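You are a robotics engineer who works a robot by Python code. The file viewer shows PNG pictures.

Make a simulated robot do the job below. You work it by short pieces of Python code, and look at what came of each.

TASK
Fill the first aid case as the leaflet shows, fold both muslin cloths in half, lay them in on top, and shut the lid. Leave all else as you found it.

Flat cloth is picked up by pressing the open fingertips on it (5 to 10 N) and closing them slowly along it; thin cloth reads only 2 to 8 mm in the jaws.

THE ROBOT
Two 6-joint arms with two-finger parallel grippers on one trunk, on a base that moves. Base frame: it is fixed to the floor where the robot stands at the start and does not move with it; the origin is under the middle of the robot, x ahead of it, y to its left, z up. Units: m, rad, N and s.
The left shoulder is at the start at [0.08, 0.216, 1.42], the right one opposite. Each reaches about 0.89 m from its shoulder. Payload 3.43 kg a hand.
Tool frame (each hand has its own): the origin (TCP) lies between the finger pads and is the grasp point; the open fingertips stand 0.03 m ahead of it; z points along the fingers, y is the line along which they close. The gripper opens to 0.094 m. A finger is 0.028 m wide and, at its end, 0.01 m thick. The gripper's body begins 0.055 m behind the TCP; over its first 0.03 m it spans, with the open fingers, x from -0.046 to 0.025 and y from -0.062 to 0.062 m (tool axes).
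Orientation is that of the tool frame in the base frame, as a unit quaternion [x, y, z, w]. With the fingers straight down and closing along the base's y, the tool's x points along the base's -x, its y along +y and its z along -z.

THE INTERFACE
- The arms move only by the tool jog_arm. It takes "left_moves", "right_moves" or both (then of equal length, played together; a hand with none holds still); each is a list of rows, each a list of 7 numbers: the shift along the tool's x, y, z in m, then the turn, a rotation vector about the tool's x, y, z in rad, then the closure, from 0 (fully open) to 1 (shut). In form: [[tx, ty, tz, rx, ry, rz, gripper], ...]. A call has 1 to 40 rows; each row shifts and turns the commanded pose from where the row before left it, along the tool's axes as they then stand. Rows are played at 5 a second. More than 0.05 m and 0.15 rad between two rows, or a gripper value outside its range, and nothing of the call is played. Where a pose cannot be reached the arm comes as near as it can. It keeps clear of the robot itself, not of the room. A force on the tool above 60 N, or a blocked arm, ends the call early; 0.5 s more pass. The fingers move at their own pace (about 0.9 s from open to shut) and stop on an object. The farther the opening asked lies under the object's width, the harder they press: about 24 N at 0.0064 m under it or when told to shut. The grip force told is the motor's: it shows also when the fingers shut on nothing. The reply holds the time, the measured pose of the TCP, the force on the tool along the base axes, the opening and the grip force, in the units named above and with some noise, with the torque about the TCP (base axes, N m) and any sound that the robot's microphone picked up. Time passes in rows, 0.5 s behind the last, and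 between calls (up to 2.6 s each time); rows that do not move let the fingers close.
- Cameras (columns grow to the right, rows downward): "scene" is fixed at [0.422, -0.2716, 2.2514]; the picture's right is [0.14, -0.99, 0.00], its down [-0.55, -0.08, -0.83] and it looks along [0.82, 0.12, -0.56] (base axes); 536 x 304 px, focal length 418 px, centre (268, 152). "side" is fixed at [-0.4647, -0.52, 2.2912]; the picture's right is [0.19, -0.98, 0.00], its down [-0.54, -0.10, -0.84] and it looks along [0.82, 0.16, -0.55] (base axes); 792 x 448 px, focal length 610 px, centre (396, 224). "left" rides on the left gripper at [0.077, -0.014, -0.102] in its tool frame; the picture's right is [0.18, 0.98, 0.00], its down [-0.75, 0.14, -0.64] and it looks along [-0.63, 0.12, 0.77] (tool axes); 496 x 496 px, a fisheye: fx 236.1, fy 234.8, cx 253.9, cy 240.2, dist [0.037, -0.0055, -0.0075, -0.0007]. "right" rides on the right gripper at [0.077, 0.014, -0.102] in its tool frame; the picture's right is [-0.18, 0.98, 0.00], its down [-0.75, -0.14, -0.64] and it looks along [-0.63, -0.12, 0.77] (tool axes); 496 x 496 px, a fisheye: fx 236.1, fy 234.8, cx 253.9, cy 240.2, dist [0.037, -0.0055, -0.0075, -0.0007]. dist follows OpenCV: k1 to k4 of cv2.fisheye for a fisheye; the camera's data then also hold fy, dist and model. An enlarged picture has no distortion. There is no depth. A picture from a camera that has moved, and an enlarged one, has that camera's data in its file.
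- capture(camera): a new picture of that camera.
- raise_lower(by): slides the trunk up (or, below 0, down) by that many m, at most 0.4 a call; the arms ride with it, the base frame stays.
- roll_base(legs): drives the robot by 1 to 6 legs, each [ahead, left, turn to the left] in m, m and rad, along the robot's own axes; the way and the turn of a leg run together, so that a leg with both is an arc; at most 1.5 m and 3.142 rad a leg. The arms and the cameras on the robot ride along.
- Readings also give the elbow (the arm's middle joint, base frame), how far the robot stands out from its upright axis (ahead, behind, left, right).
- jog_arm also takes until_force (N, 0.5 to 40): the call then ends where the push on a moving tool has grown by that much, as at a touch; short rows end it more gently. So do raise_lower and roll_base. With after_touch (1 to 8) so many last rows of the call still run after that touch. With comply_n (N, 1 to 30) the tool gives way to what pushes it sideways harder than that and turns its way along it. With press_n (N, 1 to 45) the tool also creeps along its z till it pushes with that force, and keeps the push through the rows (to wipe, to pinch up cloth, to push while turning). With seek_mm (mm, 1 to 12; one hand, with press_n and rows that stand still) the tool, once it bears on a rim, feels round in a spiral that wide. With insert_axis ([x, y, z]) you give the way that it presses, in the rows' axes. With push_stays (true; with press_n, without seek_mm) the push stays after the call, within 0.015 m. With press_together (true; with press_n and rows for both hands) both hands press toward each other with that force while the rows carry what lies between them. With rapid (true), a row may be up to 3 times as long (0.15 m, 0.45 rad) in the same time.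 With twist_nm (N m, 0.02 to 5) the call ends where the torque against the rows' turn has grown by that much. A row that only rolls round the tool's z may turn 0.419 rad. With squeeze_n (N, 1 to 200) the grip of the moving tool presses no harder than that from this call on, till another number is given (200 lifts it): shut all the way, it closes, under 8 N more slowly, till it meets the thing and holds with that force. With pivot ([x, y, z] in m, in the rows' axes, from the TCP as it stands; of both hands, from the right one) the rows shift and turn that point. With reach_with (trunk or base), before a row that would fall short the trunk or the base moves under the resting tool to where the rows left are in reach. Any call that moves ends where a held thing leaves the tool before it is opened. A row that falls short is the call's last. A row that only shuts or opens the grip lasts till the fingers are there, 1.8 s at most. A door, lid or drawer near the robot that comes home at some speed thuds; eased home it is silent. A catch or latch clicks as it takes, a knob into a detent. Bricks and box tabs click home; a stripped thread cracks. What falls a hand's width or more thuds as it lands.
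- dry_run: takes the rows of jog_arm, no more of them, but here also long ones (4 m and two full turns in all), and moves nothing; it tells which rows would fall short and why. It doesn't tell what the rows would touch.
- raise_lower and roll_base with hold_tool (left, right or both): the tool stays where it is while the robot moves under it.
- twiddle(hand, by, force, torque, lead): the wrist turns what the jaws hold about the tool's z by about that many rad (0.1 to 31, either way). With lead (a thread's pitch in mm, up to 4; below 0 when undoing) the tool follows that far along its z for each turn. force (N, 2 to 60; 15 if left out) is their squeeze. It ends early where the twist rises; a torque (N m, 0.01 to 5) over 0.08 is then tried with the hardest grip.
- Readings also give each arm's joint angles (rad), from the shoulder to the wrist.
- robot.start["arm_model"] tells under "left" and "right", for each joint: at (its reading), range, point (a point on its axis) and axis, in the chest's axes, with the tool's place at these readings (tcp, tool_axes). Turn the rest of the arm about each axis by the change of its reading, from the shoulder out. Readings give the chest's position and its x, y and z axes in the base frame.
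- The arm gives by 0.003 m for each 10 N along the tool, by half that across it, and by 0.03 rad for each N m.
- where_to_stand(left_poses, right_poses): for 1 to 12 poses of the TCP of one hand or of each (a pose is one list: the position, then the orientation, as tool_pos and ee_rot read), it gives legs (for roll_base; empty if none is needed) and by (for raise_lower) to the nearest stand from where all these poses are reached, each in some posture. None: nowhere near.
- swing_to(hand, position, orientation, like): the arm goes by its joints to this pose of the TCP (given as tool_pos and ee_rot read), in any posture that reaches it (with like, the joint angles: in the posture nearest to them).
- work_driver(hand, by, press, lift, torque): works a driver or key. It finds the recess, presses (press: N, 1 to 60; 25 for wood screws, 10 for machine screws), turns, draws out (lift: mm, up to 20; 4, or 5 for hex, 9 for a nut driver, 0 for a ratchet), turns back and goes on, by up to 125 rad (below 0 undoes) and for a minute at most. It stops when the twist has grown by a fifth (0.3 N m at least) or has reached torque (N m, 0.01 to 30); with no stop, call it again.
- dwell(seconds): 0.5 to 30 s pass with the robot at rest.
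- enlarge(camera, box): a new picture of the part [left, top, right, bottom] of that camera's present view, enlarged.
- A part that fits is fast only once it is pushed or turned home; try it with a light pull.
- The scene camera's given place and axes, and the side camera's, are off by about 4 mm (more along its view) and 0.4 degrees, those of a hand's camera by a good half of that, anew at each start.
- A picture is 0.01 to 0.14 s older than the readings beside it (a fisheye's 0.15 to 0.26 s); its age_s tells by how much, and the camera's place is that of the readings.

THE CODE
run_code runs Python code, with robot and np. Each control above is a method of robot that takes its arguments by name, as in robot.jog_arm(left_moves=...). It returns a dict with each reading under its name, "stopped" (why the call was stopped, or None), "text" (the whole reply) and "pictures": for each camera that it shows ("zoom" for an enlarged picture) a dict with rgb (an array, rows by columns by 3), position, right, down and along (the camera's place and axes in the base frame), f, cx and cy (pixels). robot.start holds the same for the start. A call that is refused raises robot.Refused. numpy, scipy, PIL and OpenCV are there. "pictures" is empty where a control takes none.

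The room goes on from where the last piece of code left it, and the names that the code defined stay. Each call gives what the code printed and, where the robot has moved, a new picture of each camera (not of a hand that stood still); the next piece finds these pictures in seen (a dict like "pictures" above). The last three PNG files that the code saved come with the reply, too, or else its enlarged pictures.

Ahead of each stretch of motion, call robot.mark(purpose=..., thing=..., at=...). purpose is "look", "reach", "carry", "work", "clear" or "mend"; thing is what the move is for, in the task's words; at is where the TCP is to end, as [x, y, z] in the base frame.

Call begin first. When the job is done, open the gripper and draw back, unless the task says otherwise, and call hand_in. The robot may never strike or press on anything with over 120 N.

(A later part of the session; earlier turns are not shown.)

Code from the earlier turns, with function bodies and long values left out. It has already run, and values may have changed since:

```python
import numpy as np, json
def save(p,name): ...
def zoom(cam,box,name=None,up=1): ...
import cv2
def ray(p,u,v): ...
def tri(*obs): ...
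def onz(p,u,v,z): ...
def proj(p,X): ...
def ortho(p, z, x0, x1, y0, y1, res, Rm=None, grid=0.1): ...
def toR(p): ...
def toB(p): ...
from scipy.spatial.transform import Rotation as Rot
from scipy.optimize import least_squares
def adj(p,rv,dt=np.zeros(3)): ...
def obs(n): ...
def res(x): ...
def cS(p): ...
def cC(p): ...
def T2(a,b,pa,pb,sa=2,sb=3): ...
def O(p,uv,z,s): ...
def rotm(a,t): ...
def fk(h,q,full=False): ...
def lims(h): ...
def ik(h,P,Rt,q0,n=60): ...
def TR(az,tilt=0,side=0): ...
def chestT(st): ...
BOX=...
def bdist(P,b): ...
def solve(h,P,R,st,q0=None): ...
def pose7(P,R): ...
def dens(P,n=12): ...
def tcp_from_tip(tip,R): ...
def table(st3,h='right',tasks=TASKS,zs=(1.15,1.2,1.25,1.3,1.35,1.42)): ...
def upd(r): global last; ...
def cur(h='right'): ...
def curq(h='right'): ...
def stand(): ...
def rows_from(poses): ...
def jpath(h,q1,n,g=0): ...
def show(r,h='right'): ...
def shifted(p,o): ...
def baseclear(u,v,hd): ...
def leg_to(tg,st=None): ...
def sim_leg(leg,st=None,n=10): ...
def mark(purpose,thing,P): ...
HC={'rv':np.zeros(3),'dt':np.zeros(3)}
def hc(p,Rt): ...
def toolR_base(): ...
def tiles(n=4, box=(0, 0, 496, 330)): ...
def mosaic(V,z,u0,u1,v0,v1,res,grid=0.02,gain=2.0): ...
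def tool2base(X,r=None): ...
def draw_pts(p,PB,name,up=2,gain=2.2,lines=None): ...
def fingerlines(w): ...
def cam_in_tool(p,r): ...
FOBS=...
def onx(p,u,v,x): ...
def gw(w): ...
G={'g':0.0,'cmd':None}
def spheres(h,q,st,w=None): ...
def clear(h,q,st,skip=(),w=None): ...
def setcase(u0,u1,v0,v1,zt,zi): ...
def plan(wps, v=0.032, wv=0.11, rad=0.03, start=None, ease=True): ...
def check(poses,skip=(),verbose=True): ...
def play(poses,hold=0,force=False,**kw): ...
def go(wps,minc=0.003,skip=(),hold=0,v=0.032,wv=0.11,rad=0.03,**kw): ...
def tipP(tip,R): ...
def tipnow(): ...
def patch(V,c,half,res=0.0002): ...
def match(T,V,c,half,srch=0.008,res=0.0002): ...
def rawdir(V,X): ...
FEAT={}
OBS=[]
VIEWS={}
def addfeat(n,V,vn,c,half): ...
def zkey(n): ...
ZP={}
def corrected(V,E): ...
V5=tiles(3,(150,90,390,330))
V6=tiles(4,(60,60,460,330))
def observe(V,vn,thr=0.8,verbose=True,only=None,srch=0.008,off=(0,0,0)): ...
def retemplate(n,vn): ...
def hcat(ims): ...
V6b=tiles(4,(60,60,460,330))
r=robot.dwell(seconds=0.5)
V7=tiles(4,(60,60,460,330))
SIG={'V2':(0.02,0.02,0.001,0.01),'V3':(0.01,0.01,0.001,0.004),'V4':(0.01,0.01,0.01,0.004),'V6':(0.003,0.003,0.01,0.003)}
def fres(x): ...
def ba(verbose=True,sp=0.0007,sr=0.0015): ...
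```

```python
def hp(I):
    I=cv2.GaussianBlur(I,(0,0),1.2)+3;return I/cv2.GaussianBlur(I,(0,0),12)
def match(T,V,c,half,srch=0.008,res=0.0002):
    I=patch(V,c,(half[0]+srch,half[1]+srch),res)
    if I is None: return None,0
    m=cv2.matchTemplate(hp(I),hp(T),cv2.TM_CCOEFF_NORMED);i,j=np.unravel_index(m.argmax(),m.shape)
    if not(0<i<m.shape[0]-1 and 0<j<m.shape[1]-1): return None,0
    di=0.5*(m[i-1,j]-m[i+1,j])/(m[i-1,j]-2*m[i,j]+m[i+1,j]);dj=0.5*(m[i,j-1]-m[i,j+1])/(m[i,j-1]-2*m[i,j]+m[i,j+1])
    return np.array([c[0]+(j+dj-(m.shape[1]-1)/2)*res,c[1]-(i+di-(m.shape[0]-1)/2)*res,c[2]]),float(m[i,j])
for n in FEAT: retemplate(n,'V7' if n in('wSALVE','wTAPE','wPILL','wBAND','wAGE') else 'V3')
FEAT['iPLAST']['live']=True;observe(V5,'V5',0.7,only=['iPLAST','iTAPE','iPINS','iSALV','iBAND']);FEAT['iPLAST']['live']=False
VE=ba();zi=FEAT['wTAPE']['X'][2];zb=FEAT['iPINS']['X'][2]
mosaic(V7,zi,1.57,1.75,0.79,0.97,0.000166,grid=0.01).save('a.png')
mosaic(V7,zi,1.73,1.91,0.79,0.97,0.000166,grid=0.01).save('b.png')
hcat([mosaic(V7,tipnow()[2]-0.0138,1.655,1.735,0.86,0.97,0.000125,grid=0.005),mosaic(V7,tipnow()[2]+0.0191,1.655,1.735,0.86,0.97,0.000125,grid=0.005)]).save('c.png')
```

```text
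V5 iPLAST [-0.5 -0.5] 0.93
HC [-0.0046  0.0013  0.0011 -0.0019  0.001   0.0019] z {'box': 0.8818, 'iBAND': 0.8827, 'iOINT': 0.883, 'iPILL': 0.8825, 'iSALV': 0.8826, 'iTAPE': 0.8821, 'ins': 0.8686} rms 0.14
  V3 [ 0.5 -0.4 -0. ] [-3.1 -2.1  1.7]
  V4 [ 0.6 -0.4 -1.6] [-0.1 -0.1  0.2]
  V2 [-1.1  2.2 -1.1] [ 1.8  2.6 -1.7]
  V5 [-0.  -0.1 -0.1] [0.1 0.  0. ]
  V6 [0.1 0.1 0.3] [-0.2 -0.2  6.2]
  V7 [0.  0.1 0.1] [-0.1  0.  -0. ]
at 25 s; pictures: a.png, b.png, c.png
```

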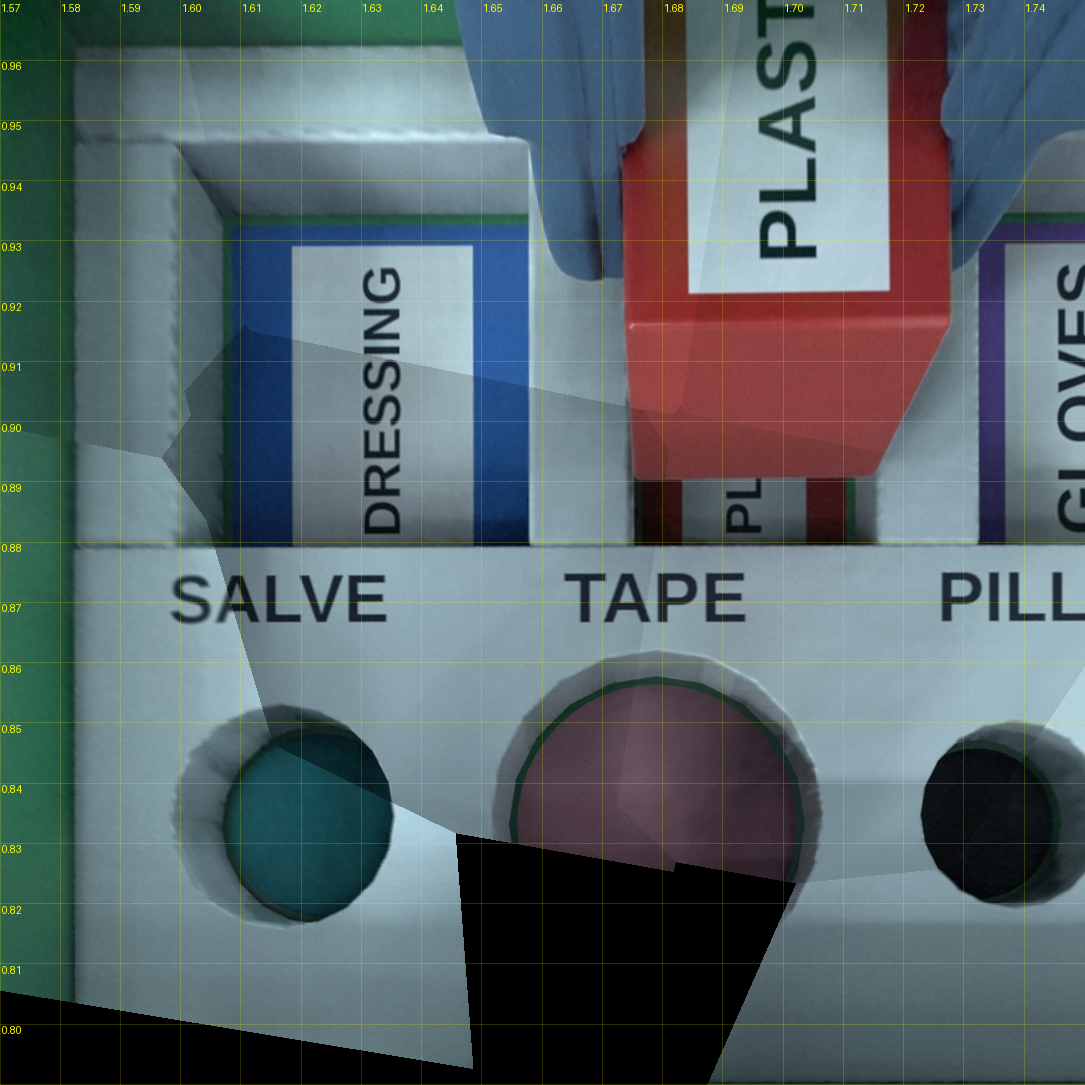

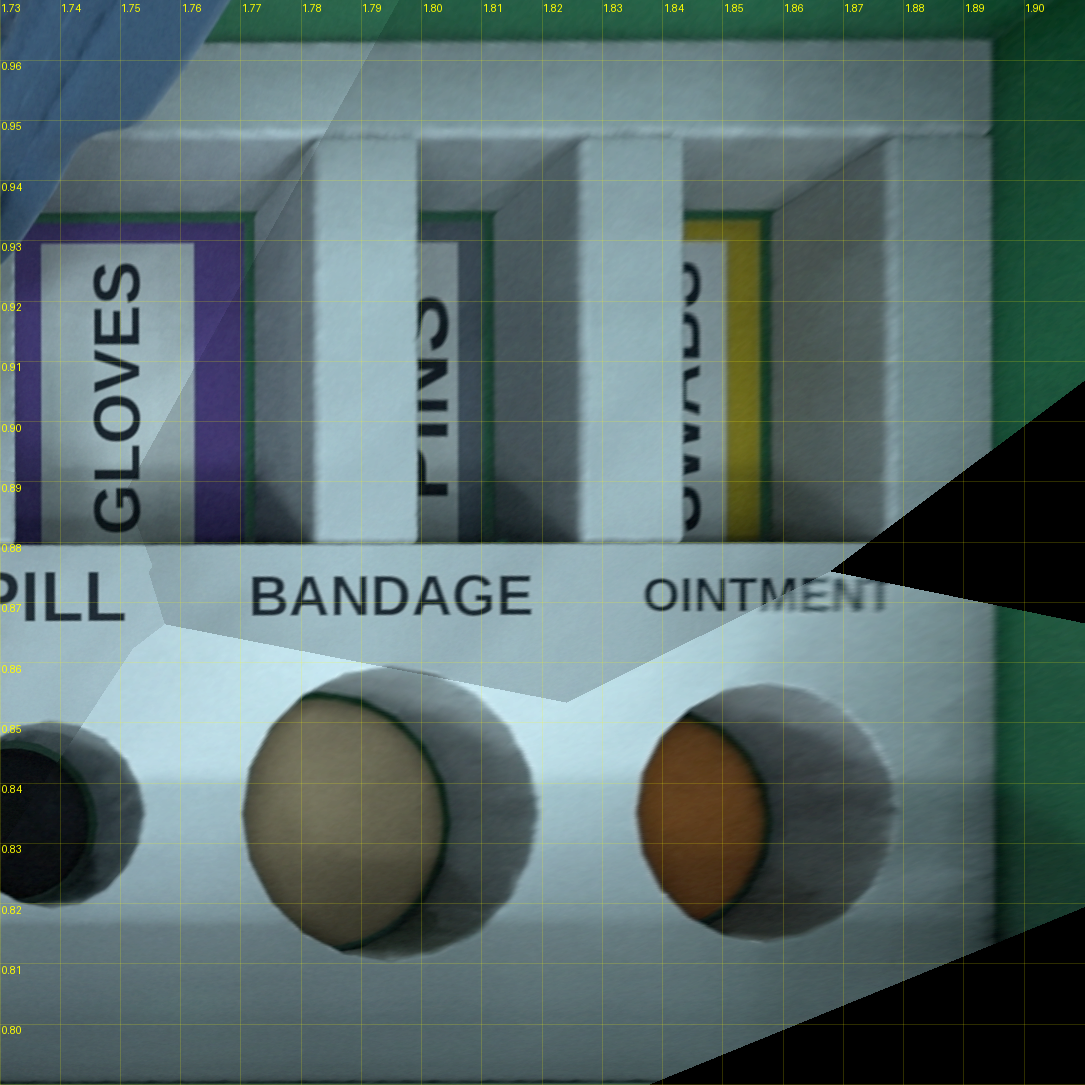

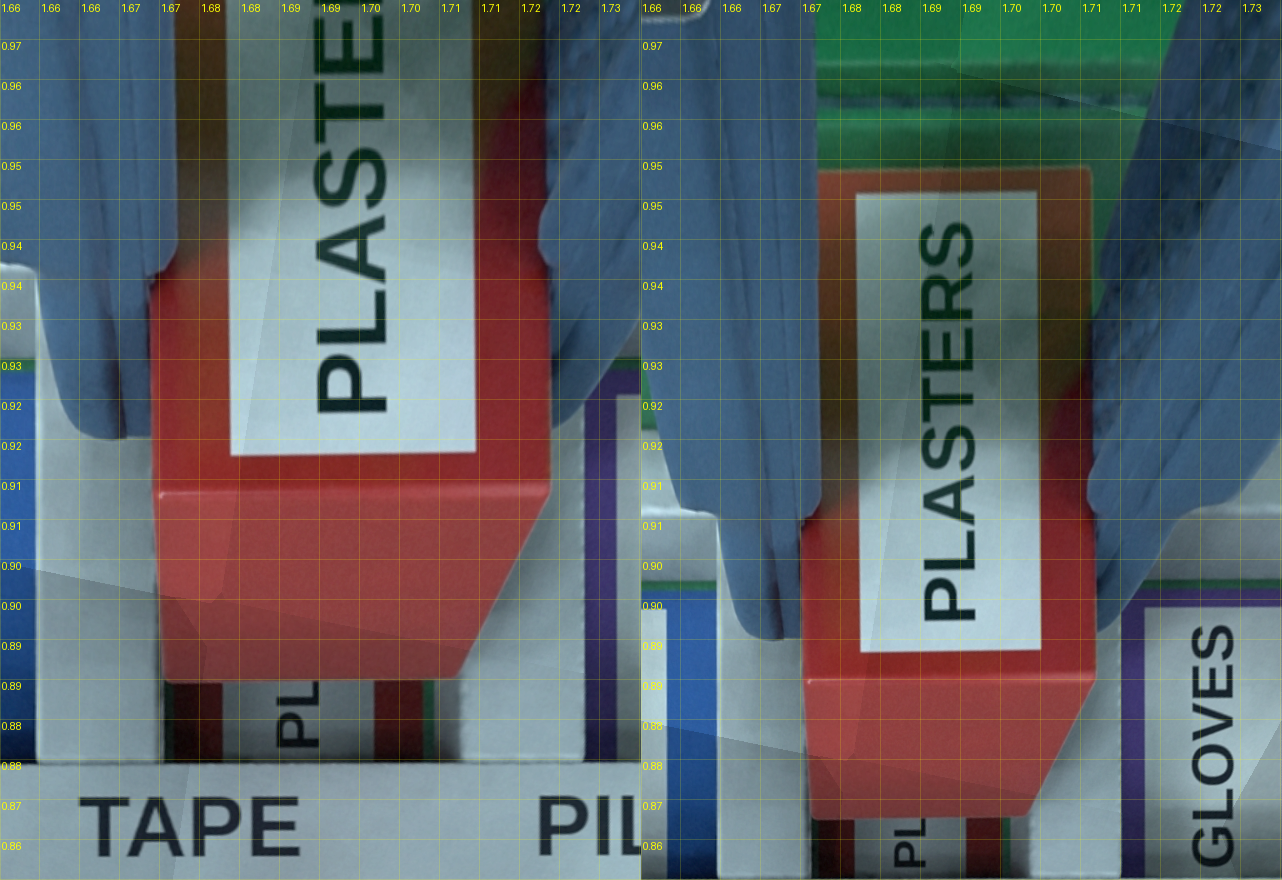

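```python
POCK={'dress':(1.6287,0.913),'plast':(1.6953,0.913),'gloves':(1.7574,0.9132),'pins':(1.8128,0.9134),'swabs':(1.8604,0.9135),'salve':(1.617,0.8345),'tape':(1.679,0.8346),'pill':(1.7385,0.8347),'band':(1.795,0.835),'oint':(1.8572,0.8352)}
WREF={n:f['X'].copy() for n,f in FEAT.items() if n[0]=='w'}
TZ=0.849;ZI=0.8686
setcase(1.5795,1.898,0.7875,0.966,0.906,ZI);BOX['table']=([1.567,0.572,0.82],[2.26,1.12,TZ]);BOX['wallu']=([2.247,-2,0],[2.5,1.3,2.5]);BOX['wallv']=([-1,1.106,0],[2.5,1.3,2.5])
BOX['lid1']=([1.5795,0.966,0.9],[1.898,1.03,0.96]);BOX['lid2']=([1.5795,0.975,0.96],[1.898,1.04,1.02]);BOX['lid3']=([1.5795,0.985,1.02],[1.898,1.05,1.09])
def rz(deg): return rotm([0,0,1],np.radians(deg))
def lower_in(duv,dyaw,ztip,zmid,R=None,uf=6):
    t0=tipnow();R=rz(dyaw)@cur()[1] if R is None else R;g=G['g'];t1=np.array([t0[0]+duv[0],t0[1]+duv[1],zmid]);t2=np.array([t1[0],t1[1],ztip])
    ps=plan([(tipP(t1,R),R,g),(tipP(t2,R),R,g)],v=0.004,wv=0.02,rad=0.002,ease=False);check(ps)
    r=play(ps,hold=1,until_force=uf);print('tip',tipnow(),'aim',t2);return r
mark('carry','plasters',tipP([1.6947,0.9177,0.873],cur()[1]))
r=lower_in((0.0015,-0.0035),-0.5,0.873,0.889)
```

```text
rows 6 ik err 0.0000 joint margin 0.37 clear (0.001, 'cI:finger', 6) q end [-0.2474  0.1696  1.6231 -0.0285 -1.5825  0.1238]
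stopped None | t 26.5 | P [1.6945 0.9113 0.9026] | z [ 0.0031  0.2096 -0.9778] y [-1.      0.0032 -0.0024] | F [-0.0008 -0.5385  1.6   ] | w 0.0362 g 23.2 | q [-0.248  0.171  1.625 -0.028 -1.585  0.124] | st [ 1.5225  0.4027 83.0178  1.4197]
["right joints allow a turn about the tool's z of: [2.793, -3.142]"]
tip [1.6946 0.9176 0.8733] aim [1.6947 0.9175 0.873 ]
at 27 s; pictures: scene, right, side
```

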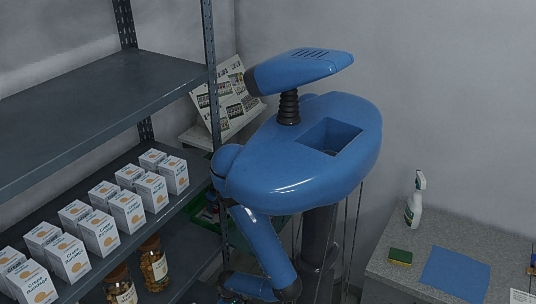

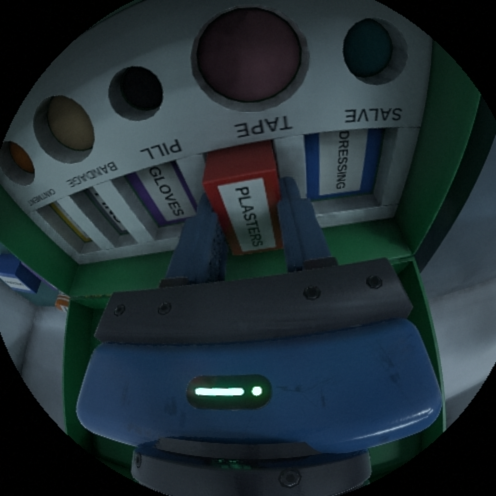

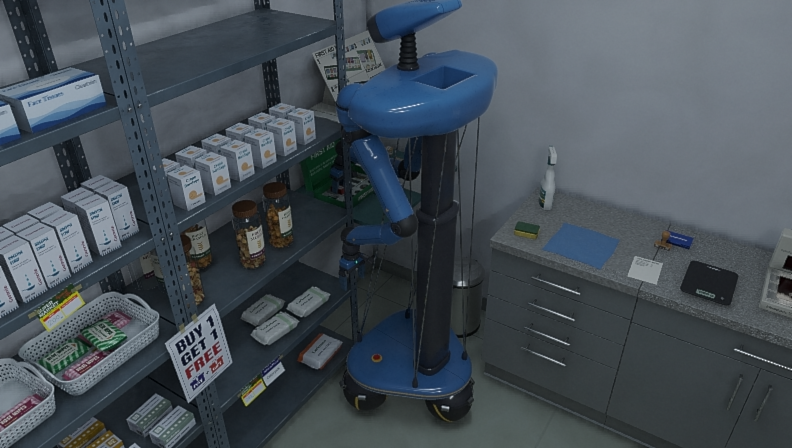

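```python
def release_to(wopen,wps,up=0.035,dv=-0.003,**kw):
    P,R=cur();g=gw(wopen);G['held']=0
    ps=[(P,R,G['g']),(P,R,g)]
    ps2=plan([(P+[0,dv,up],R,g)]+wps,start=(P,R,g),**kw);e,w=check(ps2[1:],skip=('cI',))
    if e>0.002 or w[0]<0.001: print('NOT PLAYED');return None
    return play(ps+ps2[1:],hold=2)
Rg=TR(85.5,15);pre=np.array([1.948,0.935,0.922])
mark('reach','gloves',tipP([1.949,0.96,0.869],Rg))
Rm_=TR(88,14)
r=release_to(0.047,[(tipP([1.715,0.895,0.94],Rm_),Rm_,gw(0.052)),(tipP([1.93,0.895,0.94],Rg),Rg,gw(0.058)),(tipP(pre,Rg),Rg,gw(0.058))],rad=0.04)
V8=tiles(5,(0,0,496,496));observe(V8,'V8');VE=ba()
mosaic(V8,zb,1.86,2.14,0.88,1.12,0.00025,grid=0.01).save('a.png')
mosaic(V8,ZI+0.0185,1.62,1.92,0.80,1.0,0.00025,grid=0.01).save('b.png')
```

```text
rows 12 ik err 0.0002 joint margin 0.24 clear (0.011, 'ledge:fore', 12) q end [ 0.3178  0.3197  1.5607  0.0917 -1.6346 -0.344 ]
stopped None | t 30.1 | P [1.9478 0.9269 0.9499] | z [ 0.0151  0.2576 -0.9661] y [-0.9968  0.0793  0.0056] | F [-0.6141 -0.8904  0.2   ] | w 0.0583 g 0.1 | q [ 0.321  0.319  1.559  0.098 -1.634 -0.346] | st [ 1.5226  0.4026 83.0178  1.4196]
["right joints allow a turn about the tool's z of: [3.316, -2.618]"]
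   V8 wBAND [ 1.2 -0.8] 0.99
   V8 wAGE [ 1.1 -0.8] 0.98
   V8 wOINT [ 0.7 -0.9] 0.97
   V8 iGLOV [ 0.3 -0.8] 0.89
   V8 iSWAB [ 0.4 -0.3] 0.93
   V8 iOINT [1.  0.4] 0.81
   V8 iBAND [1.9 0.2] 0.87
   V8 iSALV [ 1.6 -0.5] 0.91
   V8 wPILL [ 1.8 -0.8] 0.93
HC [-0.0057  0.0019  0.0023 -0.002   0.0009  0.0018] z {'box': 0.8819, 'iBAND': 0.8823, 'iOINT': 0.8815, 'iPILL': 0.8823, 'iSALV': 0.8823, 'iTAPE': 0.8822, 'ins': 0.8684} rms 0.14
  V4 [ 0.4 -0.9 -1. ] [-0.  -0.5  0.4]
  V2 [-1.2  1.9 -0.4] [ 2.   2.3 -1.5]
  V5 [-0.1 -0.  -0.1] [ 0.2 -0.1 -0.1]
  V6 [0.1 0.2 0. ] [-0.1 -0.4  6.3]
  V7 [-0.   0.2 -0.1] [-0.  -0.2  0. ]
  V8 [ 0.3  1.8 -0.2] [-0.1  0.3  0. ]
at 30 s; pictures: scene, right, side, a.png, b.png
```

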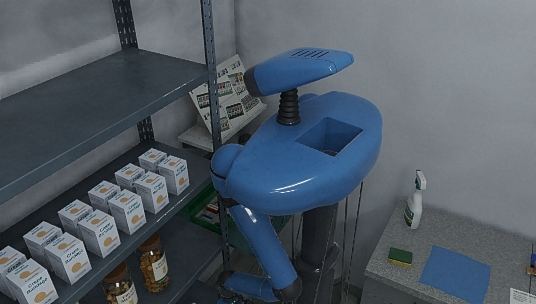

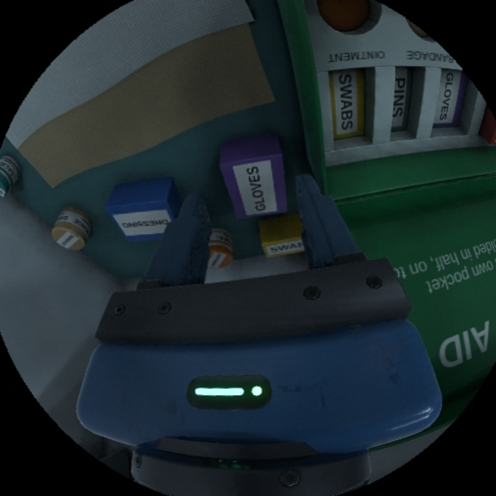

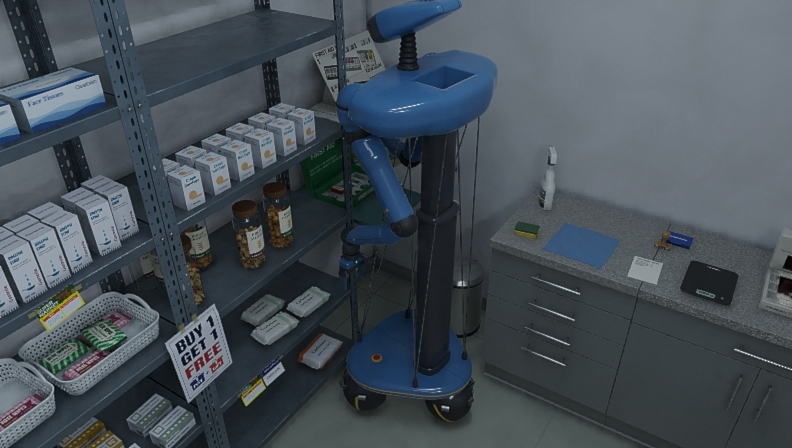

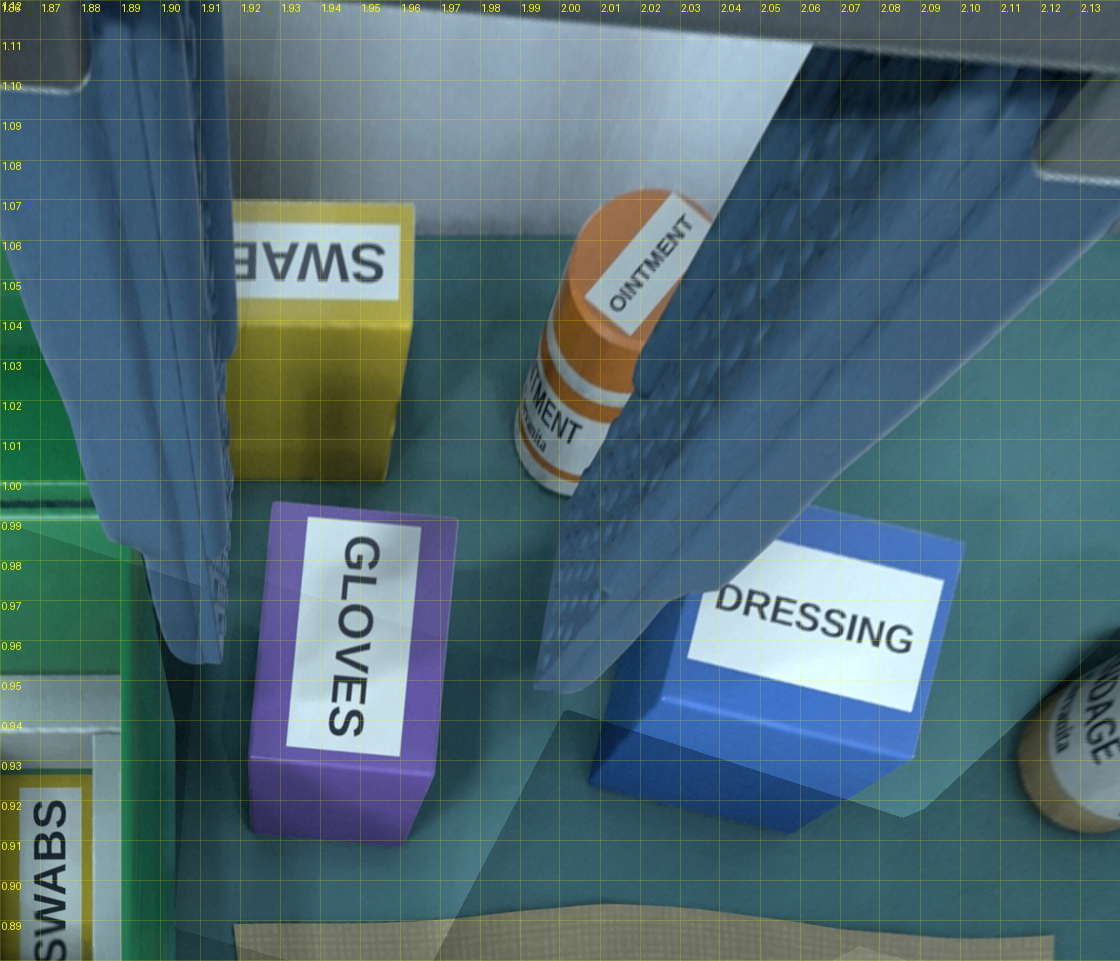

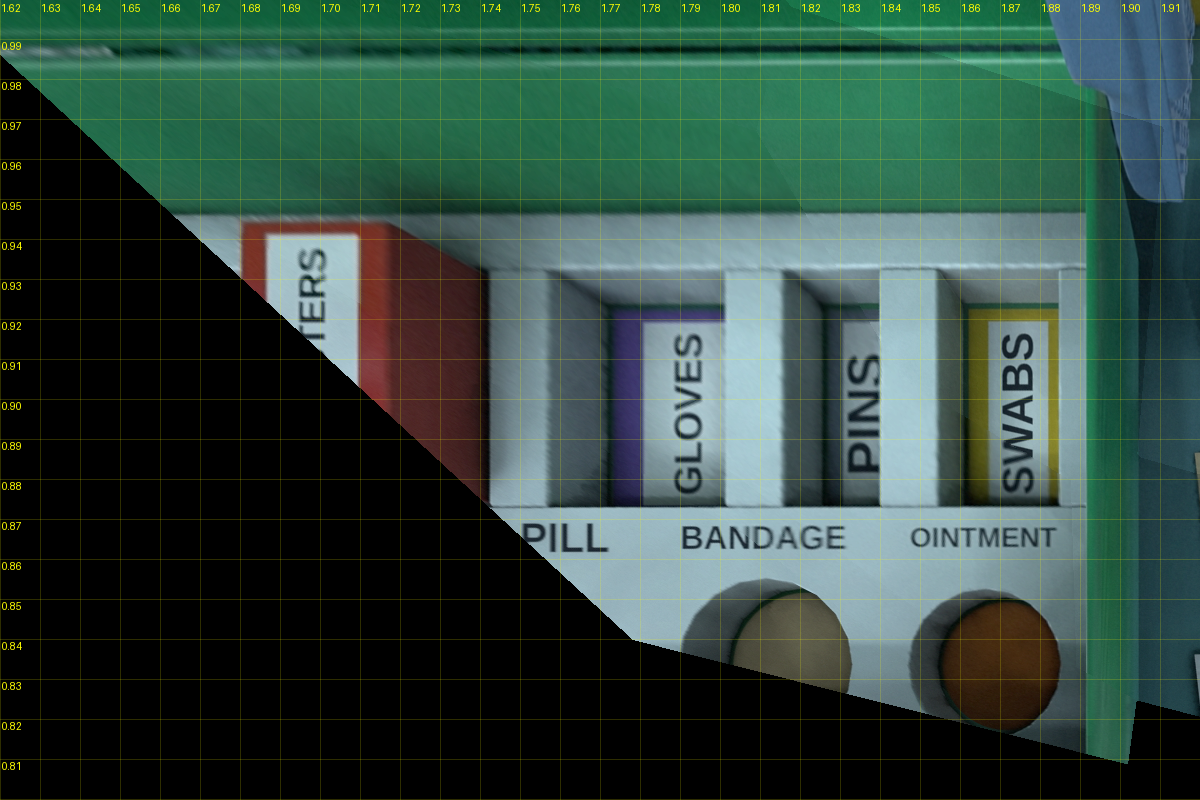

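```python
BOX['wallv']=([-1,1.111,0],[2.5,1.3,2.5])
addfeat('iDRES',V8,'V8',(2.066,0.9645,zb),(0.022,0.009))
def grasp(tip,R,wopen,witem,via=None,v=0.02,minc=0.001,extra=0.008):
    wps=([] if via is None else [(tipP(via,R),R,gw(wopen))])+[(tipP(tip,R),R,gw(wopen))]
    ps=plan(wps,v=v,wv=0.08,rad=0.02);e,w=check(ps)
    if e>0.002 or w[0]<minc: print('NOT PLAYED');return None
    ps+=[(ps[-1][0],ps[-1][1],gw(witem-extra))];r=play(ps,hold=1);G['held']=r['right_width'];print('tip',tipnow());return r
Rg=TR(84.8,15);mark('reach','gloves',tipP([1.9484,0.9606,0.868],Rg))
r=grasp([1.9484,0.9606,0.868],Rg,0.056,0.0465,via=[1.9479,0.955,0.893])
FEAT['iGLOV']['live']=False
if r and r['stopped'] is None and 0.041<r['right_width']<0.048:
    TG=tipnow();g=G['g'];Rp=TR(90.1,15);tp=np.array([*POCK['gloves'],ZI+0.008+(TG[2]-TZ)])
    mark('carry','gloves',tipP(tp-[0,0,0.023],Rp))
    go([(tipP([1.9484,0.952,0.895],Rg),Rg,g),(tipP([1.945,0.905,0.942],Rg),Rg,g),(tipP([tp[0],tp[1]-0.008,0.942],Rp),Rp,g),(tipP(tp,Rp),Rp,g)],rad=0.03,hold=2,minc=0.001);print(tipnow())
    V9=tiles(4,(60,60,460,330));observe(V9,'V9')
    hcat([mosaic(V9,z_,1.715,1.80,0.86,0.97,0.000166,grid=0.01) for z_ in (ZI,tipnow()[2]-(TG[2]-TZ),tipnow()[2]-TG[2]+zb)]).save('a.png')
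```

```text
rows 6 ik err 0.0002 joint margin 0.37 clear (0.004, 'cR:finger', 4) q end [ 0.2944  0.3724  1.3119  0.0835 -1.4363 -0.3265]
stopped None | t 33.0 | P [1.9476 0.9532 0.8968] | z [ 0.0289  0.2551 -0.9665] y [-0.9962  0.0865 -0.007 ] | F [-0.8172 -0.1102  2.1   ] | w 0.0451 g 24.0 | q [ 0.291  0.372  1.312  0.077 -1.436 -0.328] | st [ 1.5225  0.4028 83.0178  1.4196]
["right joints allow a turn about the tool's z of: [3.316, -2.618]"]
tip [1.9485 0.9609 0.8678]
rows 13 ik err 0.0001 joint margin 0.25 clear (0.003, 'lid1:hand', 0) q end [-0.0935  0.1259  1.7414  0.0078 -1.6058 -0.0288]
stopped None | t 36.1 | P [1.7577 0.9052 0.9249] | z [-0.0058  0.2629 -0.9648] y [-1.      0.002   0.0066] | F [-0.407   1.0219  1.    ] | w 0.0451 g 23.1 | q [-0.089  0.122  1.747  0.014 -1.604 -0.026] | st [ 1.5224  0.4029 83.0178  1.4196]
["right joints allow a turn about the tool's z of: [2.967, -2.967]"]
[1.7576 0.9131 0.896 ]
   V9 wSALVE [ 0.7 -0.1] 0.98
   V9 wTAPE [ 0.3 -0. ] 0.98
   V9 wBAND [-0.3  0.2] 0.98
   V9 wAGE [-0.3  0.2] 0.98
   V9 wOINT [-0.4  0.3] 0.96
   V9 iOINT [1.4 1. ] 0.95
   V9 wPILL [-0.1  0.1] 0.98
   V9 iDRES [-0.3  0.6] 0.84
at 36 s; pictures: scene, right, side, a.png
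```

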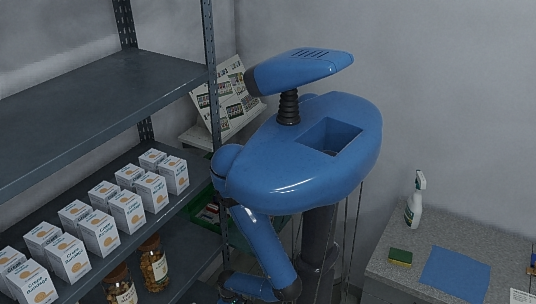

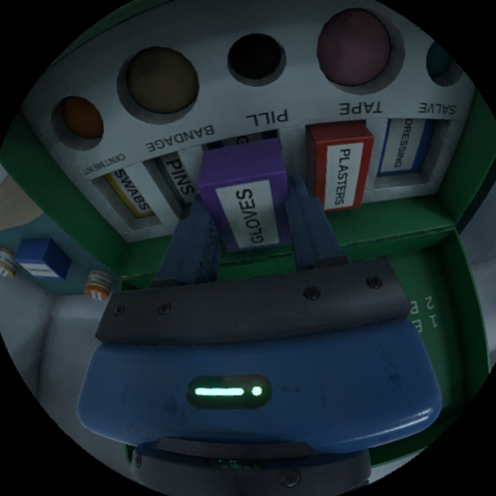

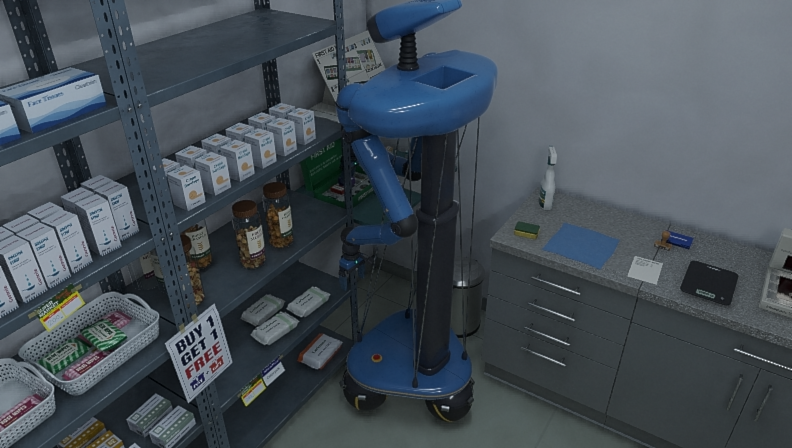

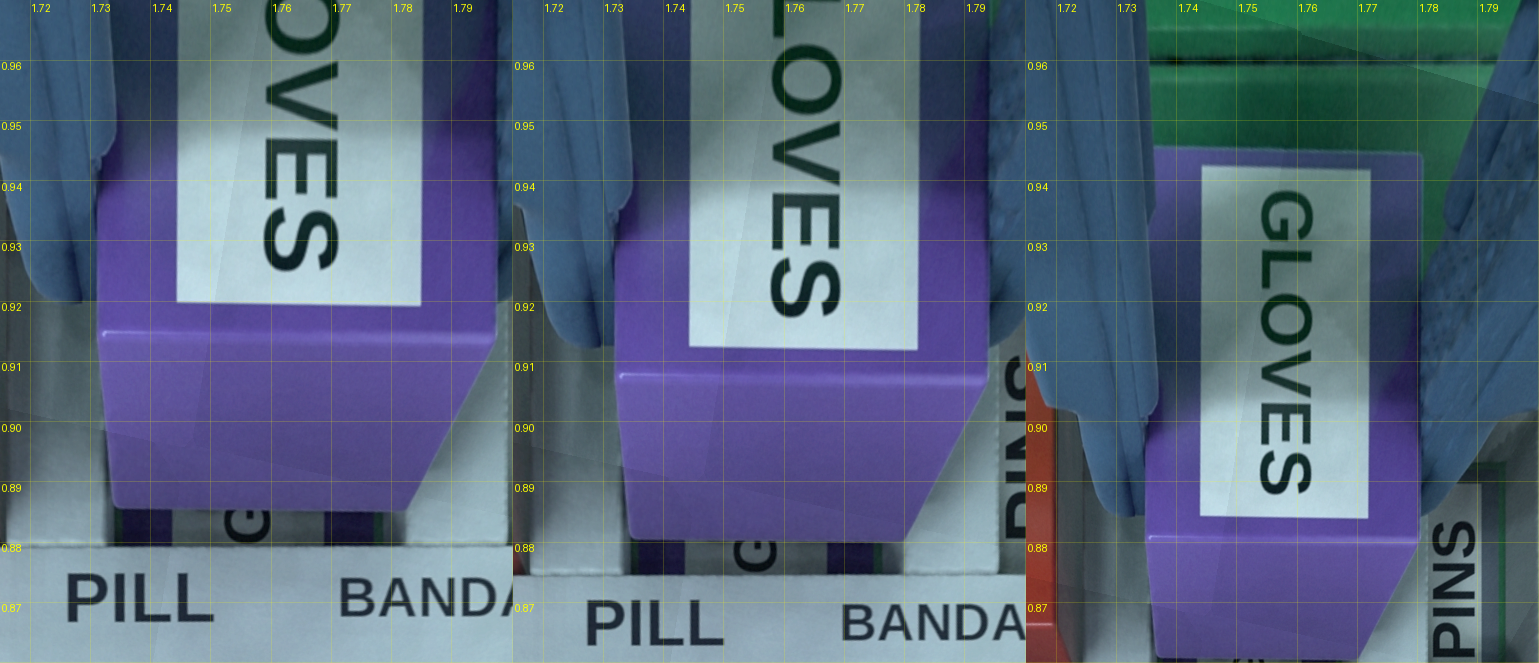

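```python
r=lower_in((0.0,0.0005),0.45,0.8735,0.891)
BOX['ledge']=([1.733,0.916,1.188],[2.25,1.12,1.213])
for tl in (12,18,24):
    for z in (0.868,0.897):
        R=TR(-13.5,tl);q,e=solve('right',tipP([2.0633,0.9649,z],R),R,stand());print(tl,z,q,round(e,4),clear('right',q,stand(),w=0.068))
```

```text
rows 6 ik err 0.0000 joint margin 0.40 clear (0.001, 'cI:finger', 6) q end [-0.0884  0.1157  1.6841  0.0167 -1.5344 -0.0368]
stopped None | t 37.8 | P [1.7577 0.9066 0.9031] | z [-0.0088  0.264  -0.9645] y [-0.9999 -0.0081  0.0069] | F [-0.4456  0.0378  1.4   ] | w 0.0451 g 23.3 | q [-0.089  0.117  1.686  0.016 -1.536 -0.037] | st [ 1.5225  0.4028 83.0178  1.4197]
["right joints allow a turn about the tool's z of: [2.967, -2.967]"]
tip [1.7574 0.9145 0.8742] aim [1.7576 0.9136 0.8735]
12 0.868 [ 0.3559  0.7688  0.6413 -0.2078 -1.3636  1.3666] 0.0002 (0.034, 'lid2:cam')
12 0.897 [ 0.3559  0.7345  0.7985 -0.2041 -1.484   1.3413] 0.0 (0.017, 'ledge:fore')
18 0.868 [ 0.3162  0.7475  0.6609 -0.3152 -1.3541  1.4281] 0.0001 (0.022, 'lid2:cam')
18 0.897 [ 0.3162  0.7137  0.8167 -0.3092 -1.4703  1.3902] 0.0 (0.022, 'lid2:cam')
24 0.868 [ 0.2772  0.7387  0.6487 -0.4253 -1.3371  1.4966] 0.0 (0.012, 'lid2:cam')
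24 0.897 [ 0.2772  0.7004  0.8134 -0.4161 -1.4524  1.4442] 0.0001 (0.012, 'lid2:cam')
at 38 s; pictures: scene, right, side
```

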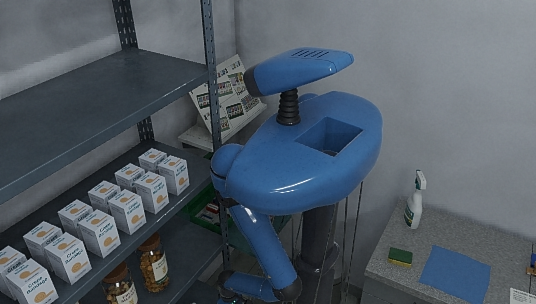

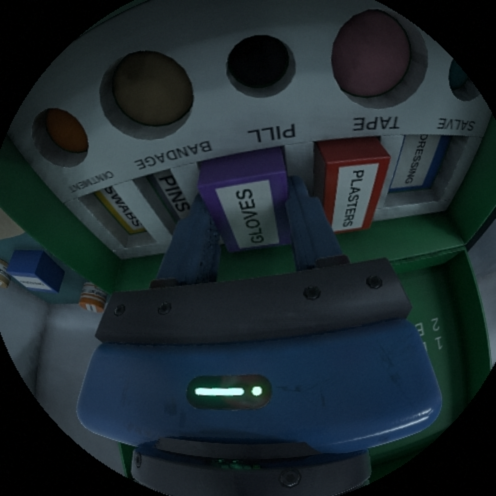

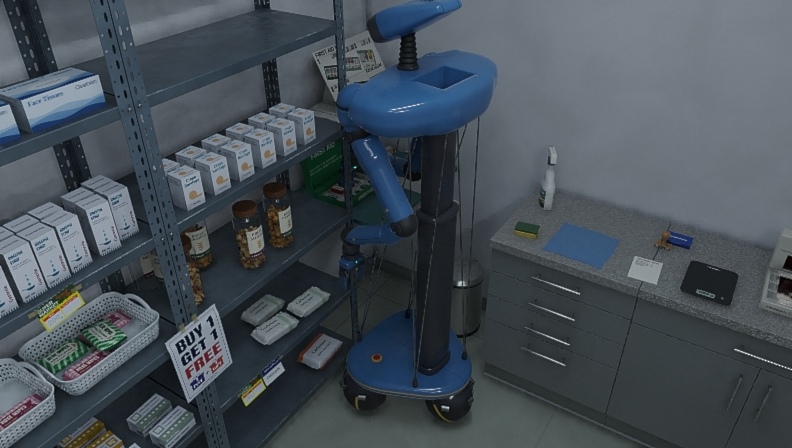

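```python
Rd=TR(-13.5,15);mark('reach','dressing',tipP([2.0633,0.9649,0.868],Rd))
Ra=TR(75,15);Rb_=TR(15,15)
r=release_to(0.053,[(tipP([1.79,0.875,0.94],Ra),Ra,gw(0.058)),(tipP([1.99,0.85,0.935],Rb_),Rb_,gw(0.068)),(tipP([2.052,0.895,0.905],Rd),Rd,gw(0.070)),(tipP([2.0613,0.9654,0.897],Rd),Rd,gw(0.070))],rad=0.04,wv=0.13)
V10=tiles(5,(0,0,496,496));observe(V10,'V10');VE=ba()
mosaic(V10,zb,1.98,2.26,0.80,1.12,0.00025,grid=0.01).save('a.png')
```

```text
rows 19 ik err 0.0002 joint margin 0.22 clear (0.011, 'ledge:fore', 15) q end [ 0.3325  0.7211  0.8142 -0.2566 -1.4804  1.3682]
stopped None | t 42.9 | P [2.0541 0.9668 0.9271] | z [ 0.2512 -0.0677 -0.9656] y [ 0.2363  0.9717 -0.0066] | F [-0.037   0.0929 -1.3   ] | w 0.0701 g 0.0 | q [ 0.332  0.723  0.815 -0.26  -1.489  1.37 ] | st [ 1.5227  0.4029 83.0178  1.4196]
["right joints allow a turn about the tool's z of: [1.571, -4.363]"]
   V10 iOINT [ 2.  -3.9] 0.81
   V10 iDRES [ 1.4 -3.1] 0.92
HC [-0.0056  0.0023  0.0042 -0.0015  0.0011  0.0009] z {'box': 0.8826, 'iBAND': 0.8827, 'iOINT': 0.8831, 'iPILL': 0.8828, 'iSALV': 0.8828, 'iTAPE': 0.8829, 'ins': 0.8689} rms 0.14
  V5 [-0.1  0.  -0. ] [ 0.  -0.1 -0.1]
  V6 [ 0.   0.1 -0.1] [ 0.2 -0.3  6.1]
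  V7 [-0.1  0.  -0.2] [ 0.2 -0.1 -0.2]
  V8 [-0.   1.5 -0.5] [ 0.2 -0.1 -0.1]
  V9 [ 0.   0.9 -0.9] [ 0.4 -0.4  0.4]
  V10 [0.3 0.3 0.5] [-0.9  0.8 -0.1]
at 43 s; pictures: scene, right, side, a.png
```

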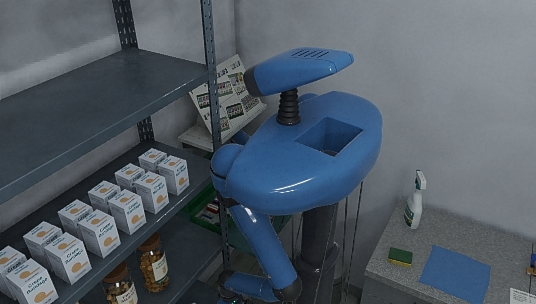

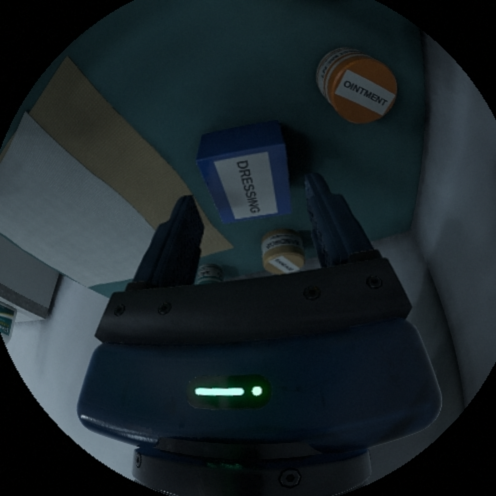

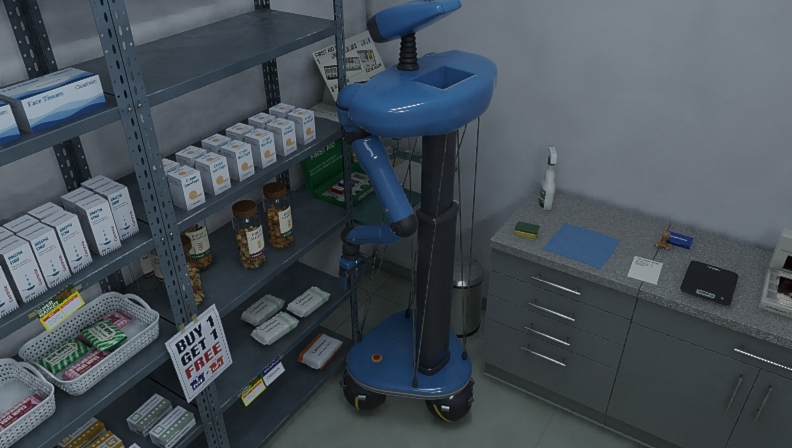

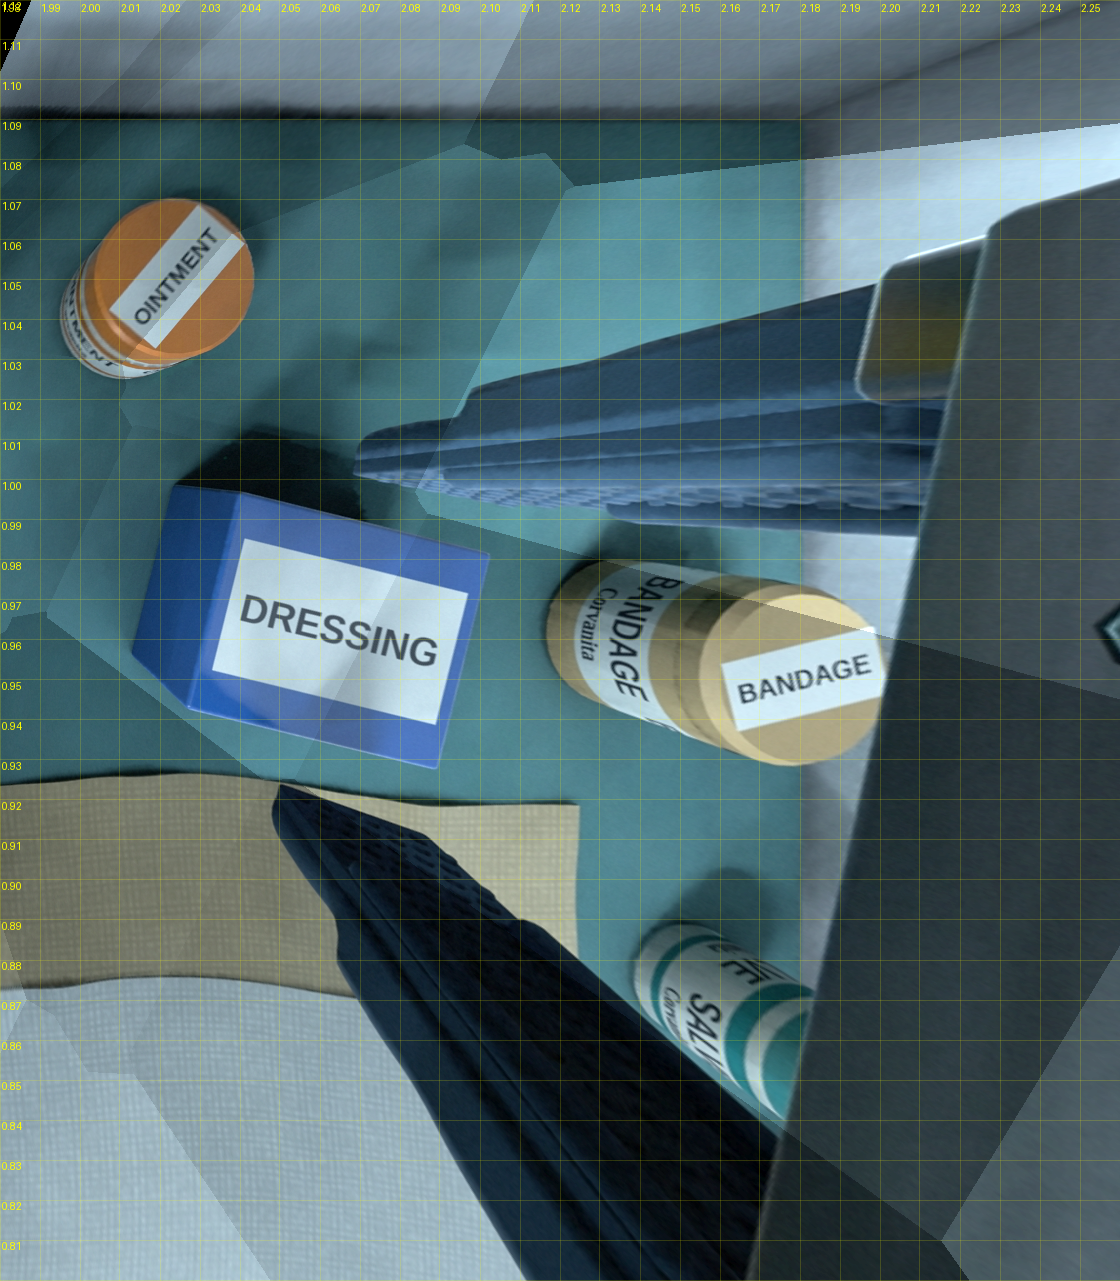

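```python
BOX['wallu']=([2.241,-2,0],[2.5,1.3,2.5]);zb=FEAT['iDRES']['X'][2]
Rd=TR(-13.7,15)
r=grasp([2.0646,0.9624,0.868],Rd,0.070,0.0555,via=[2.0646,0.9624,0.887],v=0.015)
FEAT['iDRES']['live']=False
if r and r['stopped'] is None and 0.050<r['right_width']<0.057:
    TG=tipnow();g=G['g'];Rp=TR(90.15,15);tp=np.array([POCK['dress'][0]+0.001,POCK['dress'][1],ZI+0.008+(TG[2]-TZ)])
    mark('carry','dressing',tipP(tp-[0,0,0.023],Rp))
    Ra=TR(5,15);Rb_=TR(55,15)
    go([(tipP([2.062,0.955,0.888],Rd),Rd,g),(tipP([2.03,0.87,0.925],Ra),Ra,g),(tipP([1.92,0.86,0.947],Rb_),Rb_,g),(tipP([1.72,0.895,0.945],Rp),Rp,g),(tipP([tp[0]+0.003,tp[1]-0.004,0.942],Rp),Rp,g),(tipP(tp,Rp),Rp,g)],rad=0.03,wv=0.13,hold=2,minc=0.001);print(tipnow())
    V11=tiles(4,(60,60,460,330));observe(V11,'V11')
    hcat([mosaic(V11,z_,1.575,1.675,0.86,0.97,0.0002,grid=0.01) for z_ in (ZI,tipnow()[2]-(TG[2]-TZ),tipnow()[2]-TG[2]+zb)]).save('a.png')
```

```text
rows 5 ik err 0.0002 joint margin 0.52 clear (0.018, 'ledge:fore', 0) q end [ 0.3396  0.7472  0.6731 -0.2607 -1.3683  1.3944]
stopped None | t 45.5 | P [2.0568 0.9643 0.8967] | z [ 0.2564 -0.0577 -0.9649] y [0.2373 0.9714 0.005 ] | F [-0.0386 -0.9841  0.3   ] | w 0.054 g 23.6 | q [ 0.339  0.74   0.686 -0.262 -1.368  1.395] | st [ 1.5225  0.4028 83.0178  1.4196]
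["right joints allow a turn about the tool's z of: [1.571, -4.363]"]
tip [2.0645 0.9626 0.8678]
rows 23 ik err 0.0001 joint margin 0.22 clear (0.01, 'cL:finger', 23) q end [-0.4074  0.1702  1.6843 -0.0722 -1.6028  0.2715]
stopped None | t 50.6 | P [1.6291 0.9032 0.9244] | z [-0.0035  0.258  -0.9661] y [-1.     -0.009   0.0012] | F [0.1118 0.2598 1.4   ] | w 0.054 g 23.1 | q [-0.408  0.164  1.693 -0.07  -1.606  0.265] | st [ 1.5223  0.4029 83.0178  1.4196]
["right joints allow a turn about the tool's z of: [2.618, -3.142]"]
[1.629  0.9109 0.8954]
   V11 wSALVE [-1.  -0.5] 0.91
   V11 wTAPE [-1.3 -0.4] 0.99
   V11 wPILL [-1.5 -0.4] 0.98
at 51 s; pictures: scene, right, side, a.png
```

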